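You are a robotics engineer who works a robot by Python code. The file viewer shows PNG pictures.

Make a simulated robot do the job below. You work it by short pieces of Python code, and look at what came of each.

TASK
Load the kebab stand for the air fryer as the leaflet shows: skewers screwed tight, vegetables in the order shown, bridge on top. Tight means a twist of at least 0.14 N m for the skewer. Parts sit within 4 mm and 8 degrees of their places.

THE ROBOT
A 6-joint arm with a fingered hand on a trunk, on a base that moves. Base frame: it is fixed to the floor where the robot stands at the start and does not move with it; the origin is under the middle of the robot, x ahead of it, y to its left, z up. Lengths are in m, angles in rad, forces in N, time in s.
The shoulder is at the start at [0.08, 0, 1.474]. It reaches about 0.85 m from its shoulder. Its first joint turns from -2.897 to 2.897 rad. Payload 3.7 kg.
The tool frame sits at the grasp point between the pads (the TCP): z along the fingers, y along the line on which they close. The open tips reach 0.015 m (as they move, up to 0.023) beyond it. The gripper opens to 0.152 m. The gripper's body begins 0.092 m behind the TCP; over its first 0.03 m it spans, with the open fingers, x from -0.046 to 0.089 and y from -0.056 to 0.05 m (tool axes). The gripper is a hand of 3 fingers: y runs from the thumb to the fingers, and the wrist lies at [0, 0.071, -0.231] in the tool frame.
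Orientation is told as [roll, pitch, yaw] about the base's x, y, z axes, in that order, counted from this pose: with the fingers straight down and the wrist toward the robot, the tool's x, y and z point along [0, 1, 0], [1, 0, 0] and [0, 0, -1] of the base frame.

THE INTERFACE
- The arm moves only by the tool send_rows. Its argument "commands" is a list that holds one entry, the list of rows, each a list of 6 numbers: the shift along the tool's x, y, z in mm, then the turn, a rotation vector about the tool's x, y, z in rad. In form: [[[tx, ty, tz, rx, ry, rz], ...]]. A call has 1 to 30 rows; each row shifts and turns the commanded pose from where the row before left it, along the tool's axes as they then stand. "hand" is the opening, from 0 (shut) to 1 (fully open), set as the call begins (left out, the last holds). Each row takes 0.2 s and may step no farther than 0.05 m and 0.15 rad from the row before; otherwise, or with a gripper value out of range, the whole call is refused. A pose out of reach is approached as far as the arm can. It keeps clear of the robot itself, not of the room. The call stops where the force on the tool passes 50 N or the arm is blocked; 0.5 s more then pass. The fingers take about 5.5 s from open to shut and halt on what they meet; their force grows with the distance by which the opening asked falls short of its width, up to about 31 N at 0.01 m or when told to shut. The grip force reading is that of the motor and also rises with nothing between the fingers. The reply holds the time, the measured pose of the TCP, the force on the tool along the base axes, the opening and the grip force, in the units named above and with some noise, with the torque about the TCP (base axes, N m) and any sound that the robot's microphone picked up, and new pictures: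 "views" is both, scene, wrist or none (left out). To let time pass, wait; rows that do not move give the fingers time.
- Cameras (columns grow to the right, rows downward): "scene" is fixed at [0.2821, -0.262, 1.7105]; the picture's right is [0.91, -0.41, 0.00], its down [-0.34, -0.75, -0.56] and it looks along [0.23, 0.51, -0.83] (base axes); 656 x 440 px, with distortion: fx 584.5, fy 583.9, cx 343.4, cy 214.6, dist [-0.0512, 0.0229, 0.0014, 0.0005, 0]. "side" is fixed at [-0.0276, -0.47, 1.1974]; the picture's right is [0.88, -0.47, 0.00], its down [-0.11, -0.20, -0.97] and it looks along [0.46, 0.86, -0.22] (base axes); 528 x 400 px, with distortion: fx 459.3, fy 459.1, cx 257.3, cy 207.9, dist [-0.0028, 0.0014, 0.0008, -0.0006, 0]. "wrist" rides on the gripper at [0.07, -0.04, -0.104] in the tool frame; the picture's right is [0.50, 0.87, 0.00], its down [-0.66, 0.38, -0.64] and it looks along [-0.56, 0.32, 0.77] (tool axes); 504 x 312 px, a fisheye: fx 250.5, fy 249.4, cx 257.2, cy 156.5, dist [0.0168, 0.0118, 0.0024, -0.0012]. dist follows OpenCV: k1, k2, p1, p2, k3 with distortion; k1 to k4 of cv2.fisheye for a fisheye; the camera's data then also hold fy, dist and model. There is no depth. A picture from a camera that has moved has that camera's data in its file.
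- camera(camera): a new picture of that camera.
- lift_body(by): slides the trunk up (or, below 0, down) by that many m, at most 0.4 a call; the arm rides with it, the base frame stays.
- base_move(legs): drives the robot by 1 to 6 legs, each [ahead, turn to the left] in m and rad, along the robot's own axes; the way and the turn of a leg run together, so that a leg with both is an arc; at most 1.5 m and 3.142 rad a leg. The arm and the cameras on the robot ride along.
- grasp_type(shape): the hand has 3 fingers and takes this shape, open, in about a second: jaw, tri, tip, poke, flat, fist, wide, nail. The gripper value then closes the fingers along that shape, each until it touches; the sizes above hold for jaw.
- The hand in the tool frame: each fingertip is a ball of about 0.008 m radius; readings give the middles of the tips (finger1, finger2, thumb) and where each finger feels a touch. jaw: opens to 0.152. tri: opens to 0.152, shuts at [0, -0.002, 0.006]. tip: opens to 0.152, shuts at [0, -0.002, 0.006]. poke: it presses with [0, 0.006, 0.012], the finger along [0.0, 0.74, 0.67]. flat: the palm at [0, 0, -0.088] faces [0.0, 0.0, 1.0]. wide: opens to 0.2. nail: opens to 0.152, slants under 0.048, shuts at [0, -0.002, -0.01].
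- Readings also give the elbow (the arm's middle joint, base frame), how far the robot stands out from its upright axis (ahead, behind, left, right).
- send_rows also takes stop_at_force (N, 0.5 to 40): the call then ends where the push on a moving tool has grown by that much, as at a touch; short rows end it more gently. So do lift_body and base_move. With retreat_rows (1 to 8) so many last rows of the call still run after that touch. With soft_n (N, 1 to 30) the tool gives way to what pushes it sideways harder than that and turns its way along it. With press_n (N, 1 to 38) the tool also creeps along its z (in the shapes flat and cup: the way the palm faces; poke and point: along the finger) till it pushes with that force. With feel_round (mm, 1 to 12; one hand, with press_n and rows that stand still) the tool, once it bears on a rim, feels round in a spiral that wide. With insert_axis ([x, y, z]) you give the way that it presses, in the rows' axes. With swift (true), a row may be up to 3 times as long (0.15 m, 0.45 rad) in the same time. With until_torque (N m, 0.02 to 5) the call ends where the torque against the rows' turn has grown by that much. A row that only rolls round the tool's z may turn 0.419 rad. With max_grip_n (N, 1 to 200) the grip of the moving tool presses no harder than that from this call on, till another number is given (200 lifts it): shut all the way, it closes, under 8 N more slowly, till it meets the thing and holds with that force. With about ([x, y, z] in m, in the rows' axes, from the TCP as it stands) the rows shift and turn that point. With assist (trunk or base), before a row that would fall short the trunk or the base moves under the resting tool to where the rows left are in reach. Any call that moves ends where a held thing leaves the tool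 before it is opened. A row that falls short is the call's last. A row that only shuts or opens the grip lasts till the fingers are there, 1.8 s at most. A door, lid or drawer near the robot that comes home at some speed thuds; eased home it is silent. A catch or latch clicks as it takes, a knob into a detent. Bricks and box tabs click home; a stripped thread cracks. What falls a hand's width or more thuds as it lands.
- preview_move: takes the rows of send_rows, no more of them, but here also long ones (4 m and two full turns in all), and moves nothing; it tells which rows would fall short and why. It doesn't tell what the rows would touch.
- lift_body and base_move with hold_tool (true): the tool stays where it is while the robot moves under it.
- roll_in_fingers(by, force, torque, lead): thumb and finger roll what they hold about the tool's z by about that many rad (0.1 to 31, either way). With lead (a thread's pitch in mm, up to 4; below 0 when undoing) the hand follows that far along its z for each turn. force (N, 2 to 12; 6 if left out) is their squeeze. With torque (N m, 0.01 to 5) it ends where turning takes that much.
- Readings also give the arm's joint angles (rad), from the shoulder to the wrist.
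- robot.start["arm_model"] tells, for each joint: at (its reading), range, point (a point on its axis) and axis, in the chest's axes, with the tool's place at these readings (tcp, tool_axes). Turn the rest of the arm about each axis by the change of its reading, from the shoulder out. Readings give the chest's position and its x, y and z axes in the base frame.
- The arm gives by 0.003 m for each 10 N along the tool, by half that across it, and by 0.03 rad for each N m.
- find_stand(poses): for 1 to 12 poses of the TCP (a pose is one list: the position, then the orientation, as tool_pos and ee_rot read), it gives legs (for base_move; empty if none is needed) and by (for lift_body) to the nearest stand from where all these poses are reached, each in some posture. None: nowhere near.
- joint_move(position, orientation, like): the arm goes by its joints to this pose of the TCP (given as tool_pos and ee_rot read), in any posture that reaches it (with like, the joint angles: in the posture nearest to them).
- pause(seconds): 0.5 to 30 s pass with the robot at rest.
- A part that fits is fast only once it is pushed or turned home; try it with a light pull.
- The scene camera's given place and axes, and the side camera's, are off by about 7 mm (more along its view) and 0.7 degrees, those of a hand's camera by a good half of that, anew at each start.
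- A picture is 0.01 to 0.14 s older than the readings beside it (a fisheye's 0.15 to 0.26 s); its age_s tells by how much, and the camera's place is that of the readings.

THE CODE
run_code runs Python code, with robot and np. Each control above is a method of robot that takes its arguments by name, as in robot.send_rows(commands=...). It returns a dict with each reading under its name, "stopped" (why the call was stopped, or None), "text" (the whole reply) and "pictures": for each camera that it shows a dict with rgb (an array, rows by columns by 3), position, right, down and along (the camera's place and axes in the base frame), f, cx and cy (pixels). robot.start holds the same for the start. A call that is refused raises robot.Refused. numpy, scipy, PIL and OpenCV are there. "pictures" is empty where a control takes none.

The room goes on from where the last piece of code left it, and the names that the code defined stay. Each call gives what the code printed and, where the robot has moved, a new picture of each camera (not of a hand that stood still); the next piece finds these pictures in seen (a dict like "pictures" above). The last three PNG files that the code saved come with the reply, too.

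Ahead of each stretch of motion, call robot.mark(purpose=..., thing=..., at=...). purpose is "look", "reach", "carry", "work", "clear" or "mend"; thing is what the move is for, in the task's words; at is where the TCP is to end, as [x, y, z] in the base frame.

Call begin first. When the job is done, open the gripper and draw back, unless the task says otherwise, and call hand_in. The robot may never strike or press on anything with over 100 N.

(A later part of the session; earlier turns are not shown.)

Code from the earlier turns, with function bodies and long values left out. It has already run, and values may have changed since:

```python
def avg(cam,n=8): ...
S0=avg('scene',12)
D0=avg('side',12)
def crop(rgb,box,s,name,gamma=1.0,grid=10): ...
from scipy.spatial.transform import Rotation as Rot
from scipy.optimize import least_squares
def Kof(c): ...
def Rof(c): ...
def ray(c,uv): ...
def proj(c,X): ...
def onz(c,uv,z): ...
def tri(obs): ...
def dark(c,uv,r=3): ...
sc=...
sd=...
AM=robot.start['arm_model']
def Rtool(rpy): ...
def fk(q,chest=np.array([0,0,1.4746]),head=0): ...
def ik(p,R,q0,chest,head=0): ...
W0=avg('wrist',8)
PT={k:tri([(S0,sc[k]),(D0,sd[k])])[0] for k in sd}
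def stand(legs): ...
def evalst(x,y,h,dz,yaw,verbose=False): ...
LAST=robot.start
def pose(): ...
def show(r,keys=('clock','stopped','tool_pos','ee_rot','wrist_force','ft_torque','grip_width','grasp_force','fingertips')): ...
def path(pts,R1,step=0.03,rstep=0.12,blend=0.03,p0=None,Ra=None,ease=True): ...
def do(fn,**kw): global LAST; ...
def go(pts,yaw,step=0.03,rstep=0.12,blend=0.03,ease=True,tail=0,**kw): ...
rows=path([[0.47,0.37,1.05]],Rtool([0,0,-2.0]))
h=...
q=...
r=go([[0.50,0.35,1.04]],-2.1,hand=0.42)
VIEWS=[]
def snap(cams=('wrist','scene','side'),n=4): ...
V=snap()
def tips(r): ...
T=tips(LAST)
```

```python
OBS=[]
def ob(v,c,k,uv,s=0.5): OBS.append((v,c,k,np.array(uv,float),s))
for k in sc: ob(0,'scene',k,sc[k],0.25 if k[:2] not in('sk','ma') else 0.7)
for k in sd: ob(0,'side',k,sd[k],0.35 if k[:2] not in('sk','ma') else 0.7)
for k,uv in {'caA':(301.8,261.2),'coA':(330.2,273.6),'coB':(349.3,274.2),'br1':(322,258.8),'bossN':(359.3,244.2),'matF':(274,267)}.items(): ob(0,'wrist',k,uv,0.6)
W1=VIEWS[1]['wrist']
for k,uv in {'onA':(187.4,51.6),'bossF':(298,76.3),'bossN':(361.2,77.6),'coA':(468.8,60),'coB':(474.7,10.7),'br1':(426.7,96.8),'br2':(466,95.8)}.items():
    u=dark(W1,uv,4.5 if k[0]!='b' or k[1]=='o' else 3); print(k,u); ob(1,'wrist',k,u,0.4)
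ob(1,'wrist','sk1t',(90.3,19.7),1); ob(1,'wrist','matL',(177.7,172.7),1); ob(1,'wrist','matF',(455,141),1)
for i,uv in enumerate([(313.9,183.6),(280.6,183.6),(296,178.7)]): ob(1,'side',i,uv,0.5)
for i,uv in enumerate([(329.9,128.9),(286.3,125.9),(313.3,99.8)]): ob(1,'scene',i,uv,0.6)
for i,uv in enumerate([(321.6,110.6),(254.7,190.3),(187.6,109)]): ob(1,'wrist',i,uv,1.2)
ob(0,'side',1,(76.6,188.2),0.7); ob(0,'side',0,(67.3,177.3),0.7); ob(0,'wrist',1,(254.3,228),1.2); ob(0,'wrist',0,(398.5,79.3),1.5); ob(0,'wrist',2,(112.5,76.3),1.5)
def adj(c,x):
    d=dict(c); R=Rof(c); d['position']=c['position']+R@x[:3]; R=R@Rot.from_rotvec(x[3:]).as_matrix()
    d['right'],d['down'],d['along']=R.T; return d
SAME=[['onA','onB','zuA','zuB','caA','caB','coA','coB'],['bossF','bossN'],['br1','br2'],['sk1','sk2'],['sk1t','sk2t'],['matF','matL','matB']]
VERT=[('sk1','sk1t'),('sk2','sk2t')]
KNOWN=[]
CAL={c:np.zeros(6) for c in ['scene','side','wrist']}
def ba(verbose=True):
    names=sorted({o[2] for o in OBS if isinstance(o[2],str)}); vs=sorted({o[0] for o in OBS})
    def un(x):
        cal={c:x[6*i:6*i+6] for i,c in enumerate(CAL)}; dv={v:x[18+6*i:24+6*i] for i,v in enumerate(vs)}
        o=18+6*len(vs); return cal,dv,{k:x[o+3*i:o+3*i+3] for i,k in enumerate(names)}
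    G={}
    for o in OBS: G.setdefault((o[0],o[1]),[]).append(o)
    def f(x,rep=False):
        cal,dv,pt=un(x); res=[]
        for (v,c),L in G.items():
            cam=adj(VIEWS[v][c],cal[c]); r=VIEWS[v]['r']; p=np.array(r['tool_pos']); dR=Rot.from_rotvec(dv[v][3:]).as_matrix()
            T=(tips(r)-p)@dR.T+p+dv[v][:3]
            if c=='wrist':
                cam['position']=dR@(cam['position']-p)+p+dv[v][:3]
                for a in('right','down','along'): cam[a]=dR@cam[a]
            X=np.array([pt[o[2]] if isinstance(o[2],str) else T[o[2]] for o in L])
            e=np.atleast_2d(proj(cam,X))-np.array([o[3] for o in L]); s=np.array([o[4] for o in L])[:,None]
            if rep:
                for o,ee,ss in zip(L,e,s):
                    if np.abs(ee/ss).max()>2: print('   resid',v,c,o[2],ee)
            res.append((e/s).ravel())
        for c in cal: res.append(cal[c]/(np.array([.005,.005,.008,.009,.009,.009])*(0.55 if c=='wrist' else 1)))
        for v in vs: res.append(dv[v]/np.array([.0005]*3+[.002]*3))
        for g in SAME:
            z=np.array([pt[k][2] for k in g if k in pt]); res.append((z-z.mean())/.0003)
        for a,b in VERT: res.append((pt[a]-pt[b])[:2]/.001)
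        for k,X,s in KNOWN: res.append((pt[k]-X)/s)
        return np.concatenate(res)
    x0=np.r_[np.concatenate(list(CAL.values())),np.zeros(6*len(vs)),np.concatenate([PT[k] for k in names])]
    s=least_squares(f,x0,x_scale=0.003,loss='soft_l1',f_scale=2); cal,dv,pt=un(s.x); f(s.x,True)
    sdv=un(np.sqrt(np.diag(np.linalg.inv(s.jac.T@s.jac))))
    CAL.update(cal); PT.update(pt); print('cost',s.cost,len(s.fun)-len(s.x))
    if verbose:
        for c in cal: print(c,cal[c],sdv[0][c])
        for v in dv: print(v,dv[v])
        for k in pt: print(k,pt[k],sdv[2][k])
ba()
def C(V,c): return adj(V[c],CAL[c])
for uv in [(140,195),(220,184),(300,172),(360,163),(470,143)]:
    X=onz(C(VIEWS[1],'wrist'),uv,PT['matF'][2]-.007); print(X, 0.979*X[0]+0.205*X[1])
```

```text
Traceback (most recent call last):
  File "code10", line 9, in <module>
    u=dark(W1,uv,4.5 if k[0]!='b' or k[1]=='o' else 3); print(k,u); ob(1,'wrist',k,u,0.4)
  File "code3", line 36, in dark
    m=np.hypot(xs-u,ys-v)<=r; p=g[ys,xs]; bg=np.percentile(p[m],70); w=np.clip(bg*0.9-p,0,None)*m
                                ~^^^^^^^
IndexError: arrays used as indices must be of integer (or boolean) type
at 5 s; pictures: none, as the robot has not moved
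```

```python
def dark(c,uv,r=3,thr=0.9):
    g=c.get('rgbf',c['rgb']).astype(float).mean(2); u,v=uv; R=int(r)+2
    for _ in range(4):
        ys,xs=np.mgrid[max(0,int(v)-R):int(v)+R+2,int(u)-R:int(u)+R+2]
        m=np.hypot(xs-u,ys-v)<=r; p=g[ys,xs]; bg=np.percentile(p[m],70); w=np.clip(bg*thr-p,0,None)*m
        u=(w*xs).sum()/w.sum(); v=(w*ys).sum()/w.sum()
    return np.array([u,v])
for k,uv in {'onA':(187.4,51.6),'bossF':(298,76.3),'bossN':(361.2,77.6),'coA':(468.8,60),'coB':(474.7,10.7),'br1':(426.7,96.8),'br2':(466,95.8)}.items():
    u=dark(W1,uv,5 if k[:2]!='br' else 3); print(k,u); ob(1,'wrist',k,u,0.4)
ob(1,'wrist','sk1t',(90.3,19.7),1); ob(1,'wrist','matL',(177.7,172.7),1); ob(1,'wrist','matF',(455,141),1)
for i,uv in enumerate([(313.9,183.6),(280.6,183.6),(296,178.7)]): ob(1,'side',i,uv,0.5)
for i,uv in enumerate([(329.9,128.9),(286.3,125.9),(313.3,99.8)]): ob(1,'scene',i,uv,0.6)
for i,uv in enumerate([(321.6,110.6),(254.7,190.3),(187.6,109)]): ob(1,'wrist',i,uv,1.2)
ob(0,'side',1,(76.6,188.2),0.7); ob(0,'side',0,(67.3,177.3),0.7); ob(0,'wrist',1,(254.3,228),1.2); ob(0,'wrist',0,(398.5,79.3),1.5); ob(0,'wrist',2,(112.5,76.3),1.5)
def adj(c,x):
    d=dict(c); R=Rof(c); d['position']=c['position']+R@x[:3]; R=R@Rot.from_rotvec(x[3:]).as_matrix()
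    d['right'],d['down'],d['along']=R.T; return d
SAME=[['onA','onB','zuA','zuB','caA','caB','coA','coB'],['bossF','bossN'],['br1','br2'],['sk1','sk2'],['sk1t','sk2t'],['matF','matL','matB']]
VERT=[('sk1','sk1t'),('sk2','sk2t')]
KNOWN=[]
CAL={c:np.zeros(6) for c in ['scene','side','wrist']}
def ba(verbose=True):
    names=sorted({o[2] for o in OBS if isinstance(o[2],str)}); vs=sorted({o[0] for o in OBS})
    def un(x):
        cal={c:x[6*i:6*i+6] for i,c in enumerate(CAL)}; dv={v:x[18+6*i:24+6*i] for i,v in enumerate(vs)}
        o=18+6*len(vs); return cal,dv,{k:x[o+3*i:o+3*i+3] for i,k in enumerate(names)}
    G={}
    for o in OBS: G.setdefault((o[0],o[1]),[]).append(o)
    def f(x,rep=False):
        cal,dv,pt=un(x); res=[]
        for (v,c),L in G.items():
            cam=adj(VIEWS[v][c],cal[c]); r=VIEWS[v]['r']; p=np.array(r['tool_pos']); dR=Rot.from_rotvec(dv[v][3:]).as_matrix()
            T=(tips(r)-p)@dR.T+p+dv[v][:3]
            if c=='wrist':
                cam['position']=dR@(cam['position']-p)+p+dv[v][:3]
                for a in('right','down','along'): cam[a]=dR@cam[a]
            X=np.array([pt[o[2]] if isinstance(o[2],str) else T[o[2]] for o in L])
            e=np.atleast_2d(proj(cam,X))-np.array([o[3] for o in L]); s=np.array([o[4] for o in L])[:,None]
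            if rep:
                for o,ee,ss in zip(L,e,s):
                    if np.abs(ee/ss).max()>2: print('   resid',v,c,o[2],ee)
            res.append((e/s).ravel())
        for c in cal: res.append(cal[c]/(np.array([.005,.005,.008,.009,.009,.009])*(0.55 if c=='wrist' else 1)))
        for v in vs: res.append(dv[v]/np.array([.0005]*3+[.002]*3))
        for g in SAME:
            z=np.array([pt[k][2] for k in g if k in pt]); res.append((z-z.mean())/.0003)
        for a,b in VERT: res.append((pt[a]-pt[b])[:2]/.001)
        for k,X,s in KNOWN: res.append((pt[k]-X)/s)
        return np.concatenate(res)
    x0=np.r_[np.concatenate(list(CAL.values())),np.zeros(6*len(vs)),np.concatenate([PT[k] for k in names])]
    s=least_squares(f,x0,x_scale=0.003,loss='soft_l1',f_scale=2,max_nfev=25); cal,dv,pt=un(s.x); f(s.x,True)
    sdv=un(np.sqrt(np.diag(np.linalg.inv(s.jac.T@s.jac))))
    CAL.update(cal); PT.update(pt); print('cost',s.cost,len(s.fun)-len(s.x))
    if verbose:
        for c in cal: print(c,cal[c],sdv[0][c])
        for v in dv: print(v,dv[v])
        for k in pt: print(k,pt[k],sdv[2][k])
ba()
def C(V,c): return adj(V[c],CAL[c])
for uv in [(140,195),(220,184),(300,172),(360,163),(470,143)]:
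    X=onz(C(VIEWS[1],'wrist'),uv,PT['matF'][2]-.007); print(X, 0.979*X[0]+0.205*X[1])
```

```text
onA [187.348   51.8147]
bossF [298.046   76.5102]
bossN [361.4004  77.8272]
coA [468.8849  60.0582]
coB [474.5477  10.6508]
br1 [426.9503  97.1865]
br2 [465.9179  96.1431]
   resid 1 wrist 1 [ 0.1362 -2.5206]
cost 25.08722531687243 102
scene [-0.0024  0.0017 -0.0133  0.0009  0.0049 -0.0009] [0.0033 0.0033 0.0029 0.0033 0.0033 0.0029]
side [-0.0029 -0.0014  0.0008  0.0027 -0.0064 -0.0002] [0.0029 0.0019 0.0023 0.0019 0.0029 0.0019]
wrist [ 0.0001  0.0003 -0.0015 -0.0043  0.0072 -0.0107] [0.0006 0.0005 0.0008 0.0023 0.0026 0.0029]
0 [ 0.0002  0.      0.0002 -0.0003 -0.0008  0.0009]
1 [-0.0001 -0.     -0.0002  0.0009  0.0005  0.0004]
bossF [0.471  0.3002 0.8697] [0.0007 0.0008 0.001 ]
bossN [0.4743 0.2203 0.8696] [0.0008 0.0008 0.001 ]
br1 [0.4524 0.102  0.8594] [0.001  0.001  0.0011]
br2 [0.4636 0.0228 0.8594] [0.0012 0.0012 0.0011]
caA [0.3881 0.0913 0.8721] [0.001  0.0011 0.001 ]
caB [0.6548 0.1225 0.8721] [0.0013 0.0013 0.001 ]
coA [0.5238 0.0586 0.8721] [0.0011 0.0011 0.001 ]
coB [0.5913 0.0757 0.8722] [0.0011 0.0012 0.001 ]
matB [0.626  0.5338 0.8516] [0.0019 0.0025 0.0013]
matF [ 0.3705 -0.0096  0.8516] [0.0014 0.0014 0.0012]
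matL [0.2951 0.481  0.8516] [0.0012 0.0017 0.0012]
onA [0.5029 0.4269 0.872 ] [0.0008 0.0009 0.001 ]
onB [0.6206 0.2183 0.8721] [0.0011 0.0011 0.001 ]
sk1 [0.5665 0.475  0.879 ] [0.0012 0.0017 0.0016]
sk1t [0.5665 0.4751 0.9692] [0.001  0.0015 0.0015]
sk2 [0.5787 0.3965 0.879 ] [0.0014 0.0019 0.0016]
sk2t [0.579  0.3966 0.9692] [0.0014 0.0019 0.0015]
zuA [0.6197 0.3552 0.8721] [0.0011 0.0012 0.001 ]
zuB [0.5913 0.2916 0.8722] [0.001  0.0011 0.001 ]
[0.2245 0.5794 0.8446] 0.33852564686048003
[0.262  0.4122 0.8446] 0.34099898171273113
[0.2918 0.2747 0.8446] 0.34198572834143814
[0.3119 0.1711 0.8446] 0.34043504265695274
[ 0.3619 -0.0667  0.8446] 0.3406313266298484
at 5 s; pictures: none, as the robot has not moved
```

```python
r=do(robot.base_move,legs=[[0,0.75],[0.045,0]],hold_tool=True)
print(r['text'])
if not r['stopped']:
    r=do(robot.lift_body,by=-0.145,hold_tool=True); print(r['text'])
```

```text
clock=13.0; stopped=None; tool_pos=[0.5, 0.3514, 1.0417]; ee_rot=[0.004, -0.001, -2.106]; wrist_force=[-0.1, 0.2, -0.2]; ft_torque=[0.0, 0.02, 0.01]; grip_width=0.0628; grasp_force=0.0; fingertips=[[0.0336, 0.0193, 0.0059], [-0.0338, 0.0199, 0.0065], [-0.0002, -0.0395, 0.0059]]
clock: 13.0
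tool_pos: [0.5, 0.3514, 1.0417]
ee_rot: [0.004, -0.001, -2.106]
wrist_force: [-0.1, 0.2, -0.2]
ft_torque: [0.0, 0.02, 0.01]
grip_width: 0.0628
grasp_force: 0.0
shape: tip
fingertips: [[0.0336, 0.0193, 0.0059], [-0.0338, 0.0199, 0.0065], [-0.0002, -0.0395, 0.0059]]
joint angles: [0.253, 0.44, 0.0, 1.621, 0.332, -1.443, 2.672]
elbow: [0.2462, 0.171, 1.1806]
trunk travel left (down, up): [-0.835, 0.005]
robot x, y, heading: [0.0297, 0.0313, 0.758]
stands out: [0.642, 0.268, 0.304, 0.304]
chest position: [0.035, 0.0313, 1.4734]
chest axes: [[0.727, 0.6867, -0.0009], [-0.6867, 0.727, 0.0], [0.0007, 0.0006, 1.0]]
clock=15.8; stopped=None; tool_pos=[0.4987, 0.3508, 1.0426]; ee_rot=[0.004, -0.003, -2.106]; wrist_force=[-0.1, 0.1, -0.5]; ft_torque=[0.02, 0.0, 0.02]; grip_width=0.0628; grasp_force=0.1; fingertips=[[0.0336, 0.0193, 0.0059], [-0.0338, 0.0199, 0.0065], [-0.0002, -0.0395, 0.0059]]
clock: 15.8
tool_pos: [0.4987, 0.3508, 1.0426]
ee_rot: [0.004, -0.003, -2.106]
wrist_force: [-0.1, 0.1, -0.5]
ft_torque: [0.02, 0.0, 0.02]
grip_width: 0.0628
grasp_force: 0.1
shape: tip
fingertips: [[0.0336, 0.0193, 0.0059], [-0.0338, 0.0199, 0.0065], [-0.0002, -0.0395, 0.0059]]
joint angles: [0.253, 0.674, 0.0, 1.829, 0.344, -1.861, 2.817]
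elbow: [0.3016, 0.2018, 1.0851]
trunk travel left (down, up): [-0.69, 0.15]
robot x, y, heading: [0.0295, 0.0311, 0.758]
stands out: [0.641, 0.268, 0.304, 0.304]
chest position: [0.0343, 0.0307, 1.3296]
chest axes: [[0.727, 0.6867, -0.0001], [-0.6867, 0.727, 0.0001], [0.0001, 0.0, 1.0]]
at 16 s; pictures: scene, wrist, side
```

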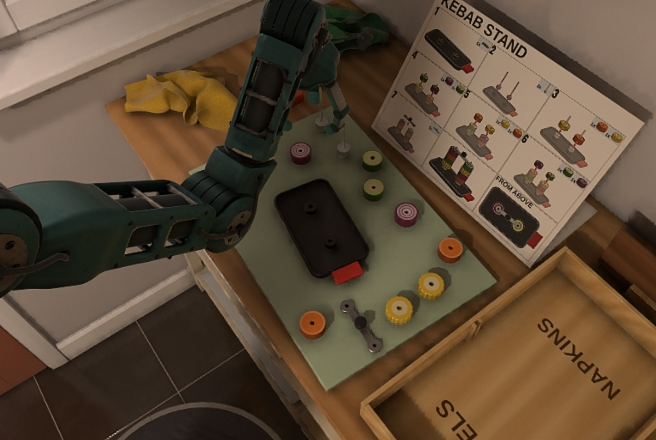

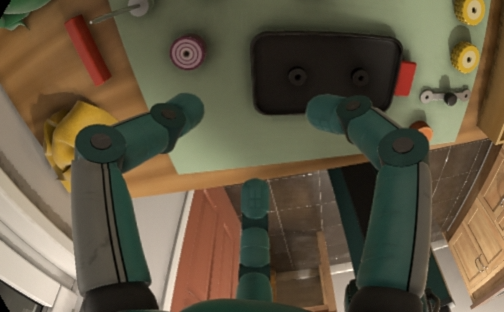

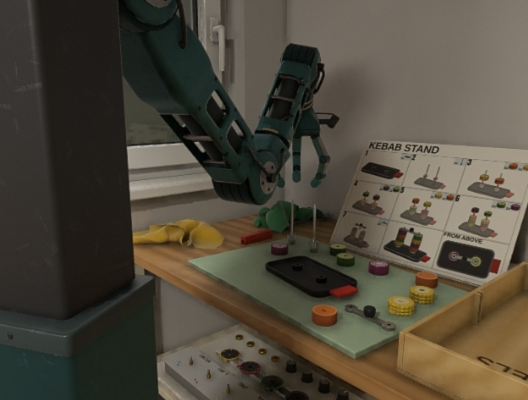

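```python
def holes(V,keys,add=True,r=5):
    vi=[i for i,v in enumerate(VIEWS) if v is V][0]
    for k in keys:
        p=proj(C(V,'wrist'),PT[k])
        if not(8<p[0]<496 and 8<p[1]<304): continue
        u=dark(V['wrist'],p,r if k[:2]!='br' else r*.6); print(k,p,u-p,(onz(C(V,'wrist'),u,PT[k][2])-PT[k])*1000)
        if add: ob(vi,'wrist',k,u,0.4)
V=snap(); holes(V,['onA','bossF','bossN','coA','coB','br1','br2'],add=False)
x,y=PT['sk2'][:2]
r=go([[x,y,1.015],[x,y,0.945]],-2.15,step=0.025,blend=0.03,hand=0.33)
V=snap(); holes(V,['onA','bossF','bossN'],add=False,r=7)
print(r['joint angles'],r['chest position'])
for k in ['sk1','sk2','sk1t','sk2t']: print(k,proj(C(V,'wrist'),PT[k]))
crop(V['wrist']['rgbf'],(0,0,504,312),3,'a.png',0.8,20)
crop(V['side']['rgbf'],(270,150,370,270),9,'b.png',0.7)
```

```text
onA [188.1765  53.3416] [-2.2539  0.0969] [0.0794 2.6464 0.    ]
bossF [299.0187  76.9615] [-1.7746 -0.0429] [-0.0151  2.1196  0.    ]
bossN [362.4007  78.087 ] [-2.071  -0.1905] [0.0235 2.8338 0.    ]
coA [469.8714  59.3901] [-1.4327 -0.0674] [-0.4175  2.8647  0.    ]
coB [475.3228   9.8442] [-1.8545  0.0755] [-0.9646  3.2815  0.    ]
br1 [427.8171  96.8388] [-1.2758 -0.035 ] [-0.1818  2.402   0.    ]
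br2 [466.735   95.4093] [-1.0843  0.1122] [-0.4849  2.3731  0.    ]
clock=17.9; stopped=None; tool_pos=[0.5796, 0.3957, 0.9436]; ee_rot=[-0.003, 0.004, -2.151]; wrist_force=[-0.2, -0.1, -0.8]; ft_torque=[0.0, -0.01, 0.0]; grip_width=0.0505; grasp_force=0.1; fingertips=[[0.0291, 0.0167, 0.0057], [-0.0293, 0.0172, 0.0056], [0.0005, -0.0332, 0.0065]]
    ["joints allow a turn about the tool's z of: [0.175, -1.047]"]
onA [227.7833 164.2261] [-2.7476 -2.4945] [3.2803 2.2482 0.    ]
bossF [350.0861 181.2801] [-2.2001 -0.9167] [1.6093 2.8908 0.    ]
bossN [413.3124 175.5763] [-4.2631  0.819 ] [-0.9069  5.7065  0.    ]
[0.25, 0.757, 0.0, 1.213, 0.316, -1.342, 2.686] [0.0343, 0.0305, 1.3296]
sk1 [160.8287 113.747 ]
sk2 [255.8596  94.3405]
sk1t [115.1762 197.8348]
sk2t [253.3531 181.9289]
at 18 s; pictures: scene, wrist, side, a.png, b.png
```

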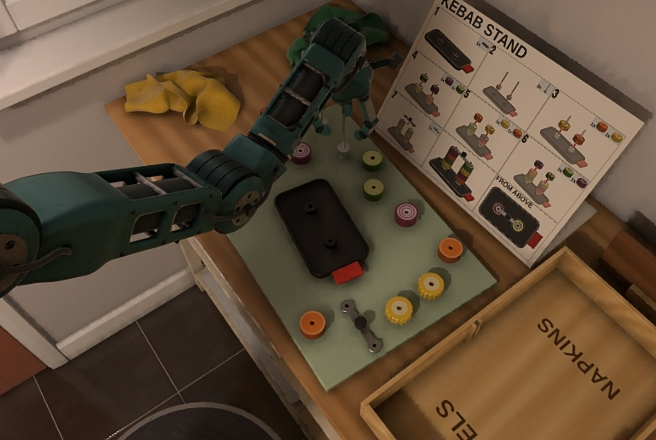

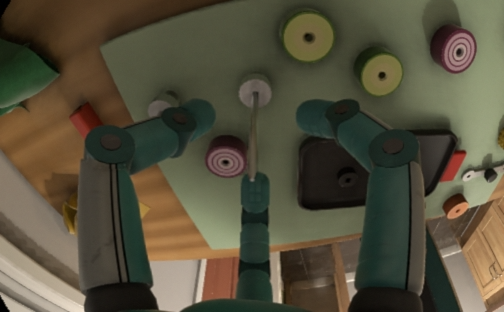

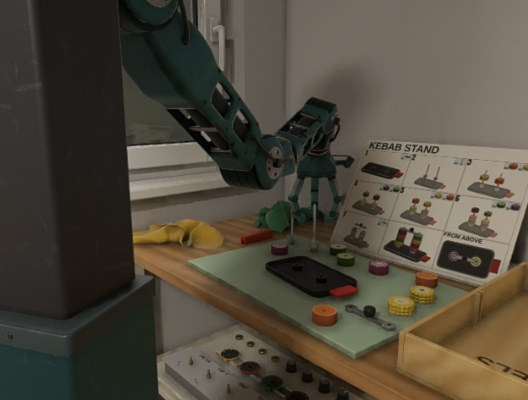

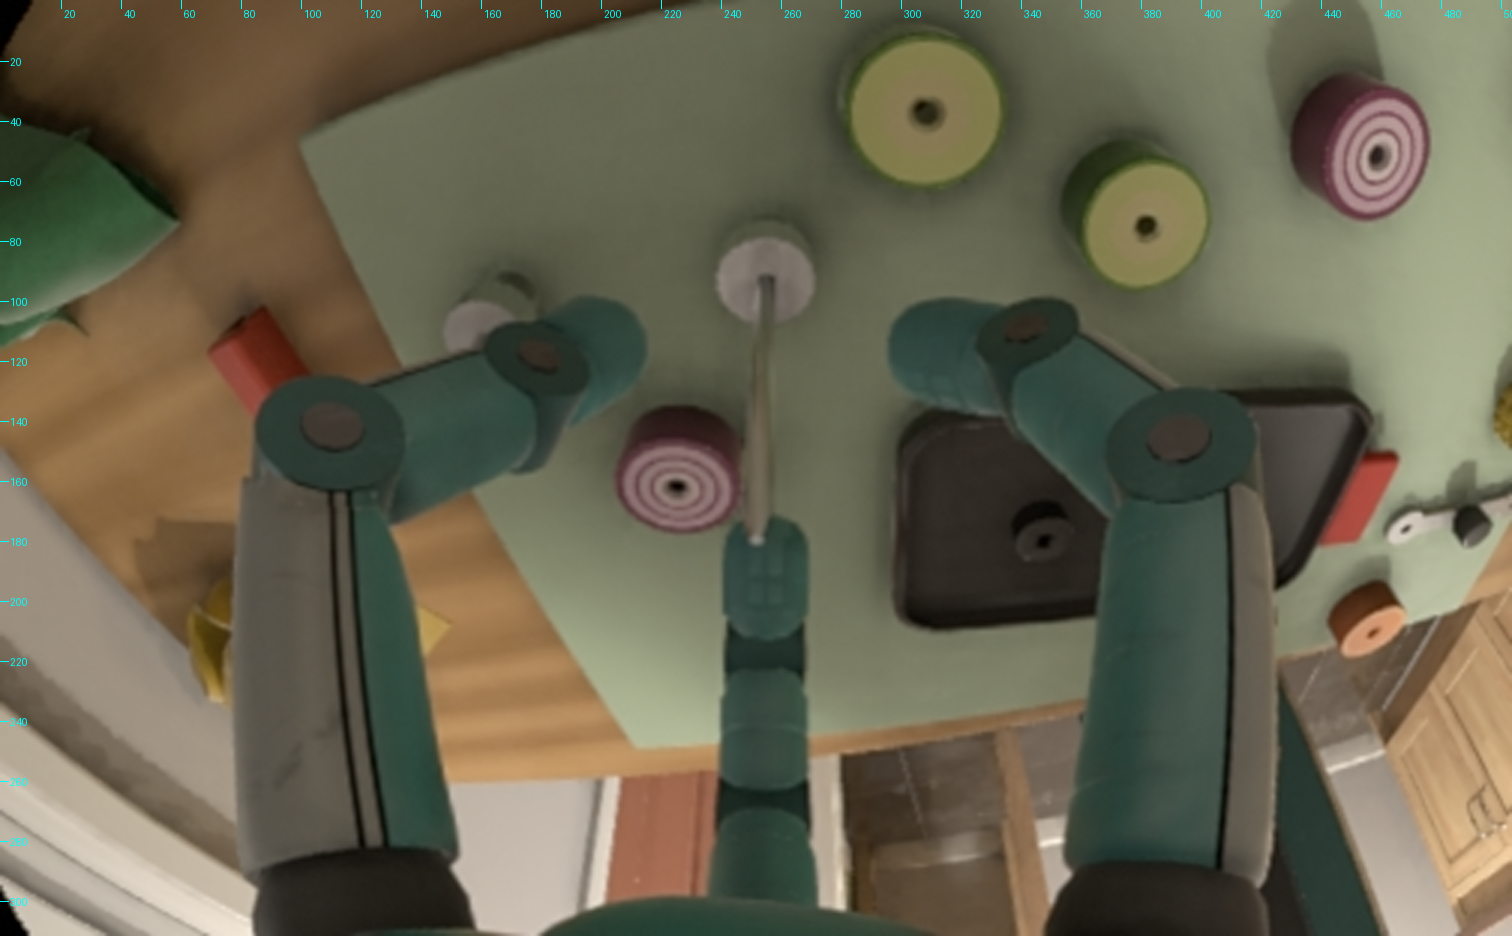

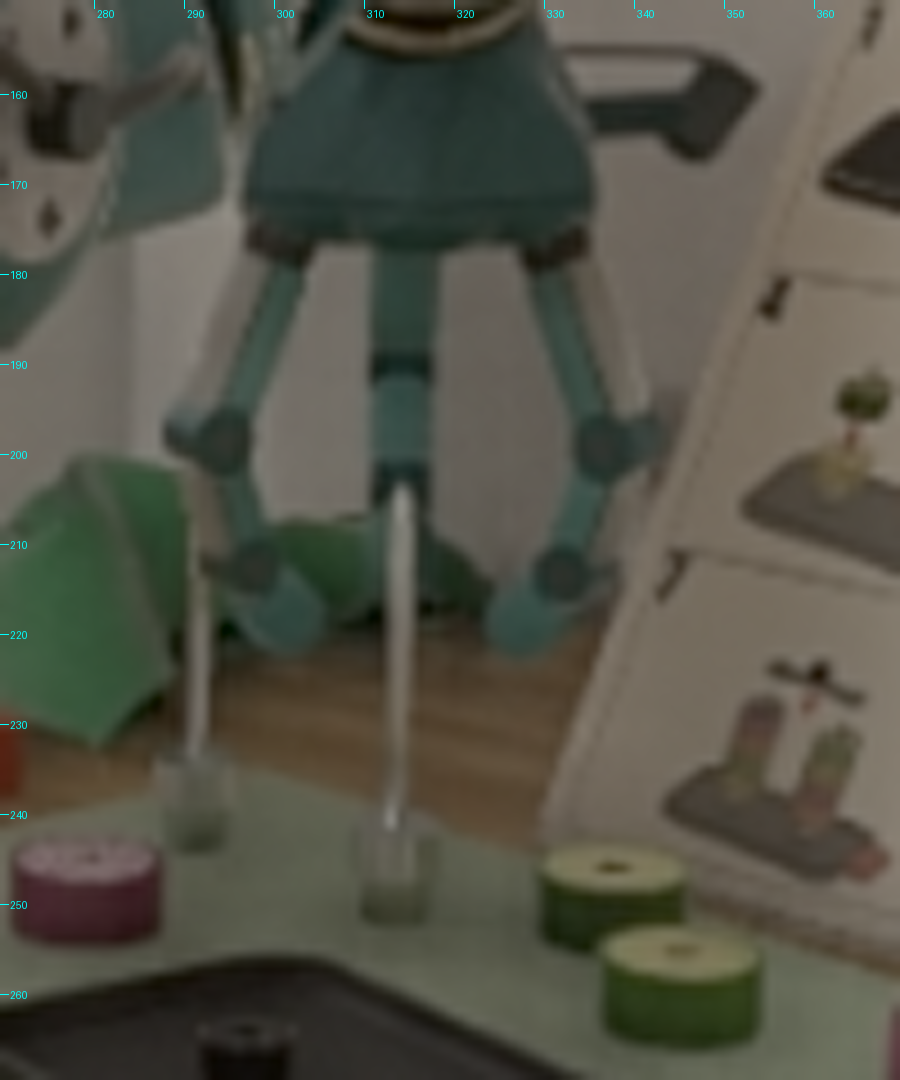

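```python
V2,V3=VIEWS[2],VIEWS[3]
holes(V2,['onA','bossF','bossN','coA','coB','br1','br2'])
holes(V3,['onA','bossF','zuA','zuB','onB'],r=8)
ob(3,'wrist','br1',dark(V3['wrist'],(468,175.7),3),.5); ob(3,'wrist','caA',dark(V3['wrist'],(457.3,210.6),3),.5)
ob(3,'wrist','sk2',(255,92.3),.5); ob(3,'wrist','sk2t',(251.5,179.5),.6); ob(3,'wrist','matB',(99,47.5),1); ob(3,'wrist','matL',(211,249),1)
ob(3,'side',0,(327.2,218.9),.5); ob(3,'side',1,(302,218.7),.5); ob(3,'side','sk2t',(314.3,202.7),.5)
OBS[:]=[o for o in OBS if not(o[0]==0 and o[1]=='side' and o[2] in('sk1t','sk2t'))]
import inspect
VS={0:np.array([.003,.003,.0015,.003,.003,.005]),1:np.array([.003,.003,.001,.002,.002,.005])}
def ba(verbose=True):
    names=sorted({o[2] for o in OBS if isinstance(o[2],str)}); vs=sorted({o[0] for o in OBS})
    def un(x):
        cal={c:x[6*i:6*i+6] for i,c in enumerate(CAL)}; dv={v:x[18+6*i:24+6*i] for i,v in enumerate(vs)}
        o=18+6*len(vs); return cal,dv,{k:x[o+3*i:o+3*i+3] for i,k in enumerate(names)}
    G={}
    for o in OBS: G.setdefault((o[0],o[1]),[]).append(o)
    def f(x,rep=False):
        cal,dv,pt=un(x); res=[]
        for (v,c),L in G.items():
            cam=adj(VIEWS[v][c],cal[c]); r=VIEWS[v]['r']; p=np.array(r['tool_pos']); dR=Rot.from_rotvec(dv[v][3:]).as_matrix()
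            T=(tips(r)-p)@dR.T+p+dv[v][:3]
            if c=='wrist':
                cam['position']=dR@(cam['position']-p)+p+dv[v][:3]
                for a in('right','down','along'): cam[a]=dR@cam[a]
            X=np.array([pt[o[2]] if isinstance(o[2],str) else T[o[2]] for o in L])
            e=np.atleast_2d(proj(cam,X))-np.array([o[3] for o in L]); s=np.array([o[4] for o in L])[:,None]
            if rep:
                for o,ee,ss in zip(L,e,s):
                    if np.abs(ee/ss).max()>2: print('   resid',v,c,o[2],ee)
            res.append((e/s).ravel())
        for c in cal: res.append(cal[c]/(np.array([.005,.005,.008,.009,.009,.009])*(0.55 if c=='wrist' else 1)))
        for v in vs: res.append(dv[v]/VS.get(v,np.array([.0005]*3+[.002]*3)))
        for g in SAME:
            z=np.array([pt[k][2] for k in g if k in pt]); res.append((z-z.mean())/.0003)
        for a,b in VERT: res.append((pt[a]-pt[b])[:2]/.0005)
        for k,X,s in KNOWN: res.append((pt[k]-X)/s)
        return np.concatenate(res)
    x0=np.r_[np.concatenate(list(CAL.values())),np.zeros(6*len(vs)),np.concatenate([PT[k] for k in names])]
    s=least_squares(f,x0,x_scale=0.003,loss='soft_l1',f_scale=2,max_nfev=12); cal,dv,pt=un(s.x); f(s.x,True)
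    sdv=un(np.sqrt(np.diag(np.linalg.inv(s.jac.T@s.jac))))
    CAL.update(cal); PT.update(pt); print('cost',s.cost,len(s.fun)-len(s.x))
    if verbose:
        for c in cal: print(c,cal[c],sdv[0][c])
        for v in dv: print(v,dv[v])
        for k in pt: print(k,pt[k],sdv[2][k])
ba()
from scipy.ndimage import map_coordinates, gaussian_filter
def circ(X,r,n=48):
    a=np.linspace(0,2*np.pi,n,endpoint=False); return np.array(X)+r*np.c_[np.cos(a),np.sin(a),0*a]
def overlay(c,box,s,name,curves,gamma=.7,stretch=False):
    from PIL import ImageDraw
    a=c['rgbf'].copy()
    if stretch:
        sub=a[box[1]:box[3],box[0]:box[2]]; l,h=np.percentile(sub,[1,99.5]); a=(a-l)/(h-l)*255
    im=crop(a,box,s,None,gamma); d=ImageDraw.Draw(im)
    for cv in curves:
        for u,v in np.atleast_2d(proj(c,cv)):
            X=(u-box[0]+.5)*s; Y=(v-box[1]+.5)*s; d.ellipse([X-1,Y-1,X+1,Y+1],fill=(255,0,0))
    if name: im.save(name)
    return im
p=PT['sk2']; p1=PT['sk1']
cur=[circ(q-[0,0,dz],r_) for q in (p,p1) for dz,r_ in[(0,.012),(.014,.012),(.027,.009)]]+[circ(PT['zuA'],.02),circ(PT['zuA']-[0,0,.02],.02),circ(PT['onA'],.02),circ(PT['onA']-[0,0,.02],.02)]
overlay(C(V3,'wrist'),(135,5,345,190),6,'a.png',cur,1,True)
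overlay(C(VIEWS[0],'side'),(280,225,325,260),24,'b.png',[],1,True)
overlay(C(VIEWS[0],'scene'),(305,110,360,165),18,'c.png',[],1,True)
```

```text
onA [188.1765  53.3416] [-2.2539  0.0969] [0.0794 2.6464 0.    ]
bossF [299.0187  76.9615] [-1.7746 -0.0429] [-0.0151  2.1196  0.    ]
bossN [362.4007  78.087 ] [-2.071  -0.1905] [0.0235 2.8338 0.    ]
coA [469.8714  59.3901] [-1.4327 -0.0674] [-0.4175  2.8647  0.    ]
coB [475.3228   9.8442] [-1.8545  0.0755] [-0.9646  3.2815  0.    ]
br1 [427.8171  96.8388] [-1.2758 -0.035 ] [-0.1818  2.402   0.    ]
br2 [466.735   95.4093] [-1.0843  0.1122] [-0.4849  2.3731  0.    ]
onA [227.7833 164.2261] [-2.6727 -2.1611] [2.8544 2.2303 0.    ]
bossF [350.0861 181.2801] [-1.2396  0.7515] [-1.0916  1.1939  0.    ]
zuA [312.2416  38.1934] [-3.8743 -1.0853] [0.7446 2.8062 0.    ]
zuB [386.6256  77.3586] [-5.0514 -2.1486] [1.573  4.9817 0.    ]
onB [463.425   53.7149] [-4.8818 -1.5521] [0.5197 6.2487 0.    ]
   resid 1 wrist 1 [ 0.17   -2.8831]
   resid 3 wrist bossF [-0.5292 -1.3426]
cost 41.161563702886404 140
scene [-0.0026  0.002  -0.0086  0.003   0.0045  0.0008] [0.0031 0.0029 0.0037 0.0029 0.003  0.0028]
side [-0.0034 -0.0015  0.006   0.0025 -0.0058  0.0029] [0.0029 0.0019 0.0038 0.0018 0.0027 0.0021]
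wrist [ 0.0006  0.001  -0.0023 -0.0011  0.0038 -0.0114] [0.0005 0.0005 0.0007 0.0022 0.0026 0.0025]
0 [ 0.0028  0.0016  0.0007  0.0002 -0.0007  0.0023]
1 [ 0.0002  0.0017 -0.001   0.0024  0.0018 -0.0007]
2 [ 0.0001 -0.0003 -0.0004  0.0006 -0.0002  0.0004]
3 [-0.0002  0.0002  0.0005 -0.0018 -0.001   0.0003]
bossF [0.4715 0.3024 0.8696] [0.0007 0.0007 0.0009]
bossN [0.4749 0.223  0.8692] [0.0008 0.0008 0.0009]
br1 [0.4529 0.1051 0.8586] [0.001  0.0012 0.001 ]
br2 [0.4639 0.026  0.8586] [0.0011 0.0014 0.001 ]
caA [0.3889 0.0946 0.871 ] [0.0011 0.0013 0.0009]
caB [0.6549 0.1253 0.8709] [0.0011 0.0012 0.0009]
coA [0.5241 0.0616 0.871 ] [0.001  0.0013 0.0009]
coB [0.5913 0.0785 0.8712] [0.001  0.0012 0.0009]
matB [0.6258 0.5346 0.8513] [0.0011 0.0015 0.0012]
matF [ 0.371  -0.0062  0.8512] [0.0015 0.0017 0.0012]
matL [0.2965 0.4841 0.8512] [0.0015 0.0014 0.0012]
onA [0.5039 0.43   0.8708] [0.0007 0.0007 0.0009]
onB [0.6209 0.2216 0.8708] [0.0008 0.0009 0.0009]
sk1 [0.5674 0.4769 0.8784] [0.001  0.0012 0.0012]
sk1t [0.5674 0.4769 0.9699] [0.001  0.0012 0.001 ]
sk2 [0.5798 0.3975 0.8784] [0.0007 0.0006 0.0012]
sk2t [0.5798 0.3975 0.9699] [0.0008 0.0006 0.0009]
zuA [0.6203 0.3577 0.871 ] [0.0007 0.0007 0.0009]
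zuB [0.5922 0.2951 0.8708] [0.0007 0.0007 0.0009]
at 18 s; pictures: a.png, b.png, c.png
```

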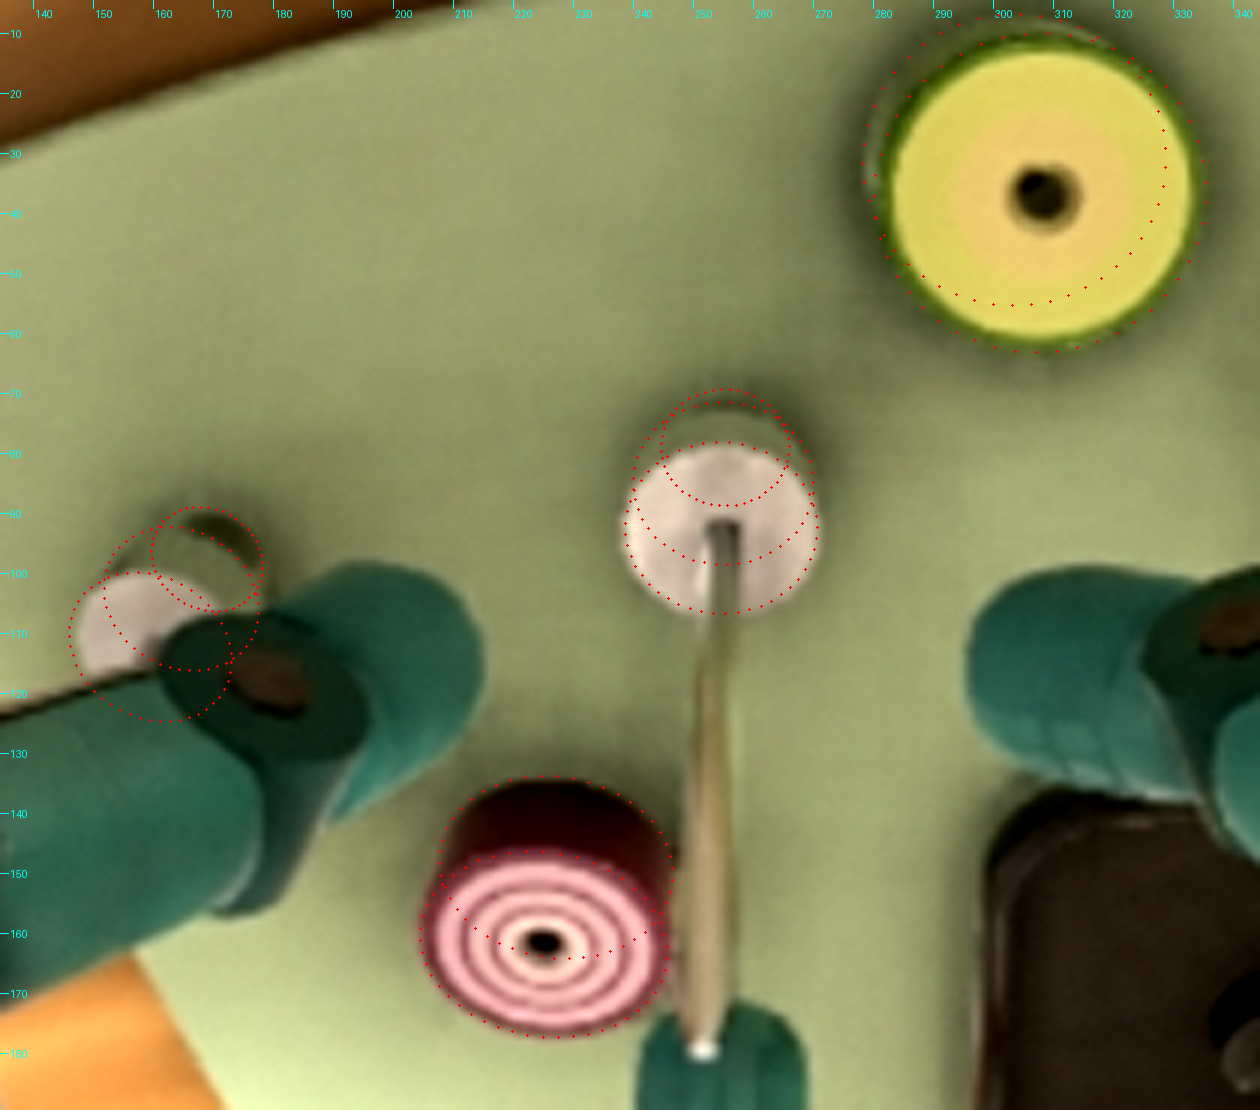

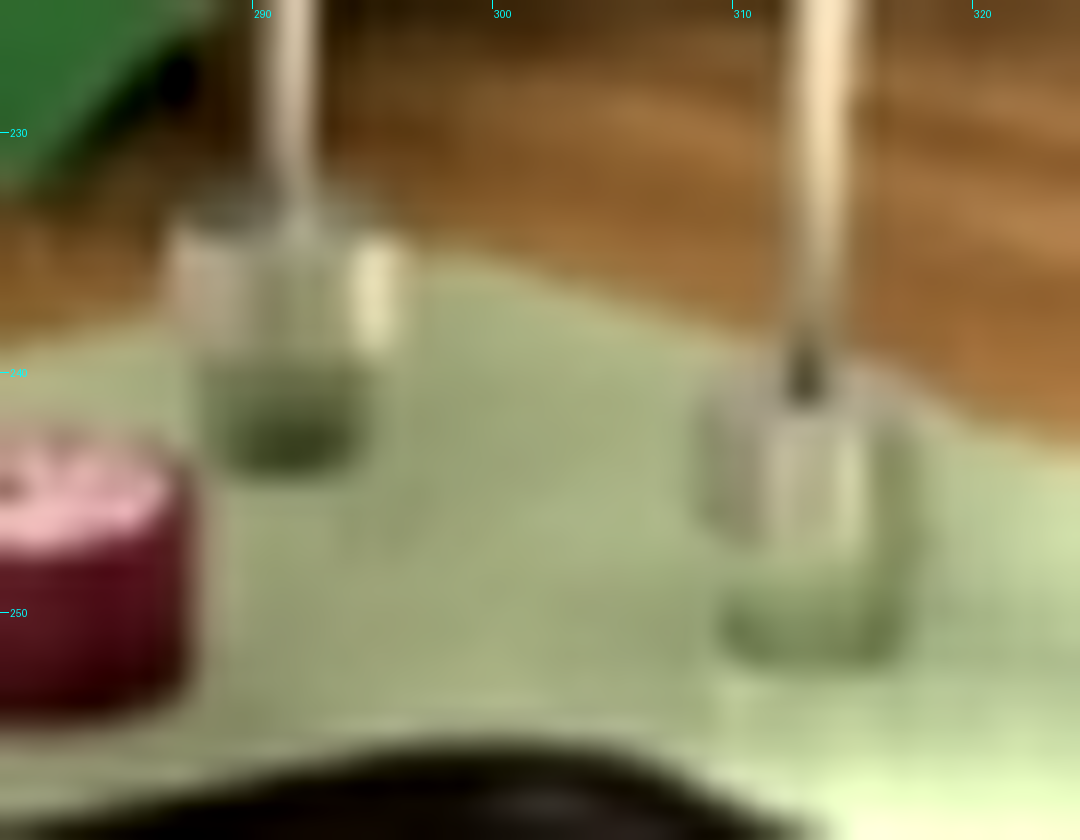

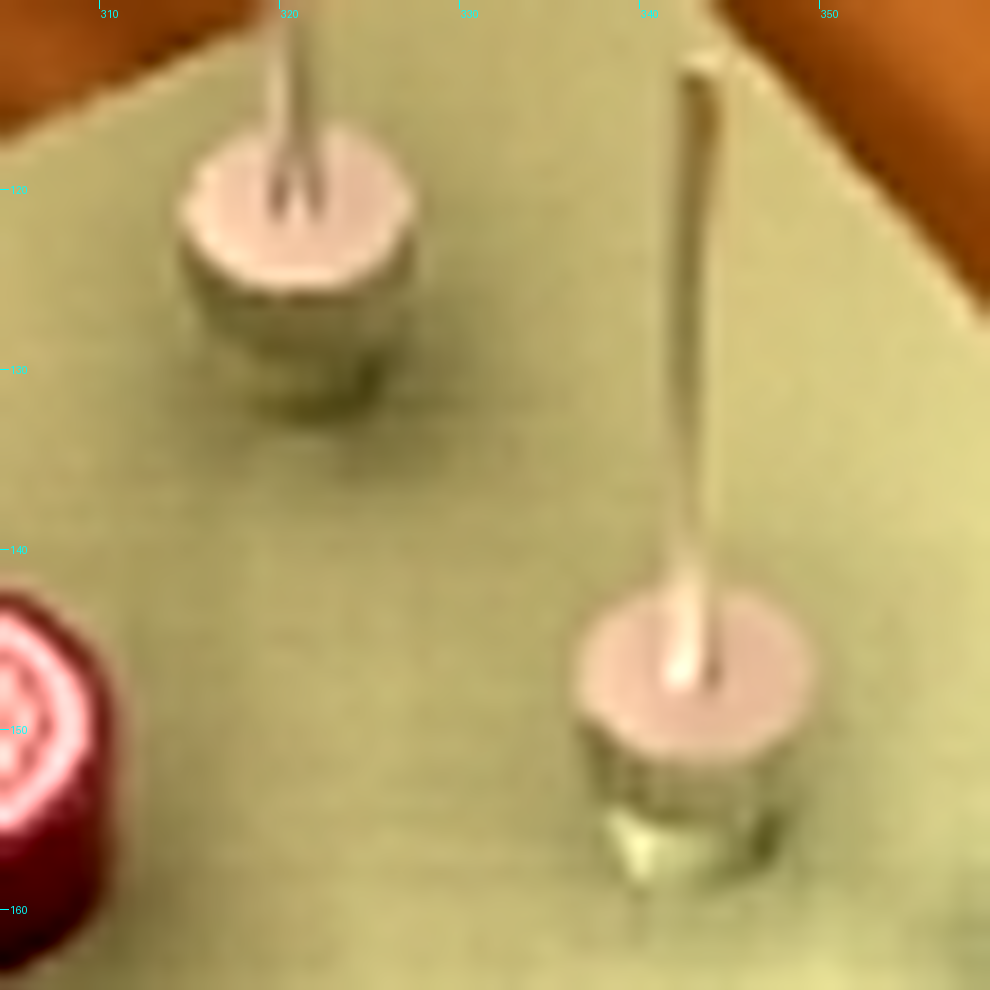

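```python
x,y=PT['sk2'][:2]
r=go([[x,y,0.8805]],-2.15,step=0.012,hand=0.24,stop_at_force=4)
V=snap(); print(r['joint angles'],r['chest position'])
p=PT['sk2']
cur=[circ(q-[0,0,dz],r_) for q in (p,PT['sk1']) for dz,r_ in[(0,.012),(.014,.012)]]+[tips(r),[PT['sk2t']]]
overlay(C(V,'wrist'),(100,80,400,312),5,'a.png',cur,.8)
overlay(C(V,'side'),(280,180,350,265),13,'b.png',[tips(r)],.7)
```

```text
clock=20.9; stopped=None; tool_pos=[0.5791, 0.3969, 0.8816]; ee_rot=[0.0, -0.004, -2.153]; wrist_force=[0.2, -0.3, 0.5]; ft_torque=[-0.01, -0.02, 0.02]; grip_width=0.0356; grasp_force=0.1; fingertips=[[0.0224, 0.0128, 0.0054], [-0.0214, 0.0134, 0.0063], [0.0001, -0.0255, 0.0056]]
    ["joints allow a turn about the tool's z of: [0.175, -0.873]"]
[0.244, 0.728, 0.0, 1.033, 0.33, -1.143, 2.621] [0.0343, 0.0307, 1.3296]
at 21 s; pictures: scene, wrist, side, a.png, b.png
```

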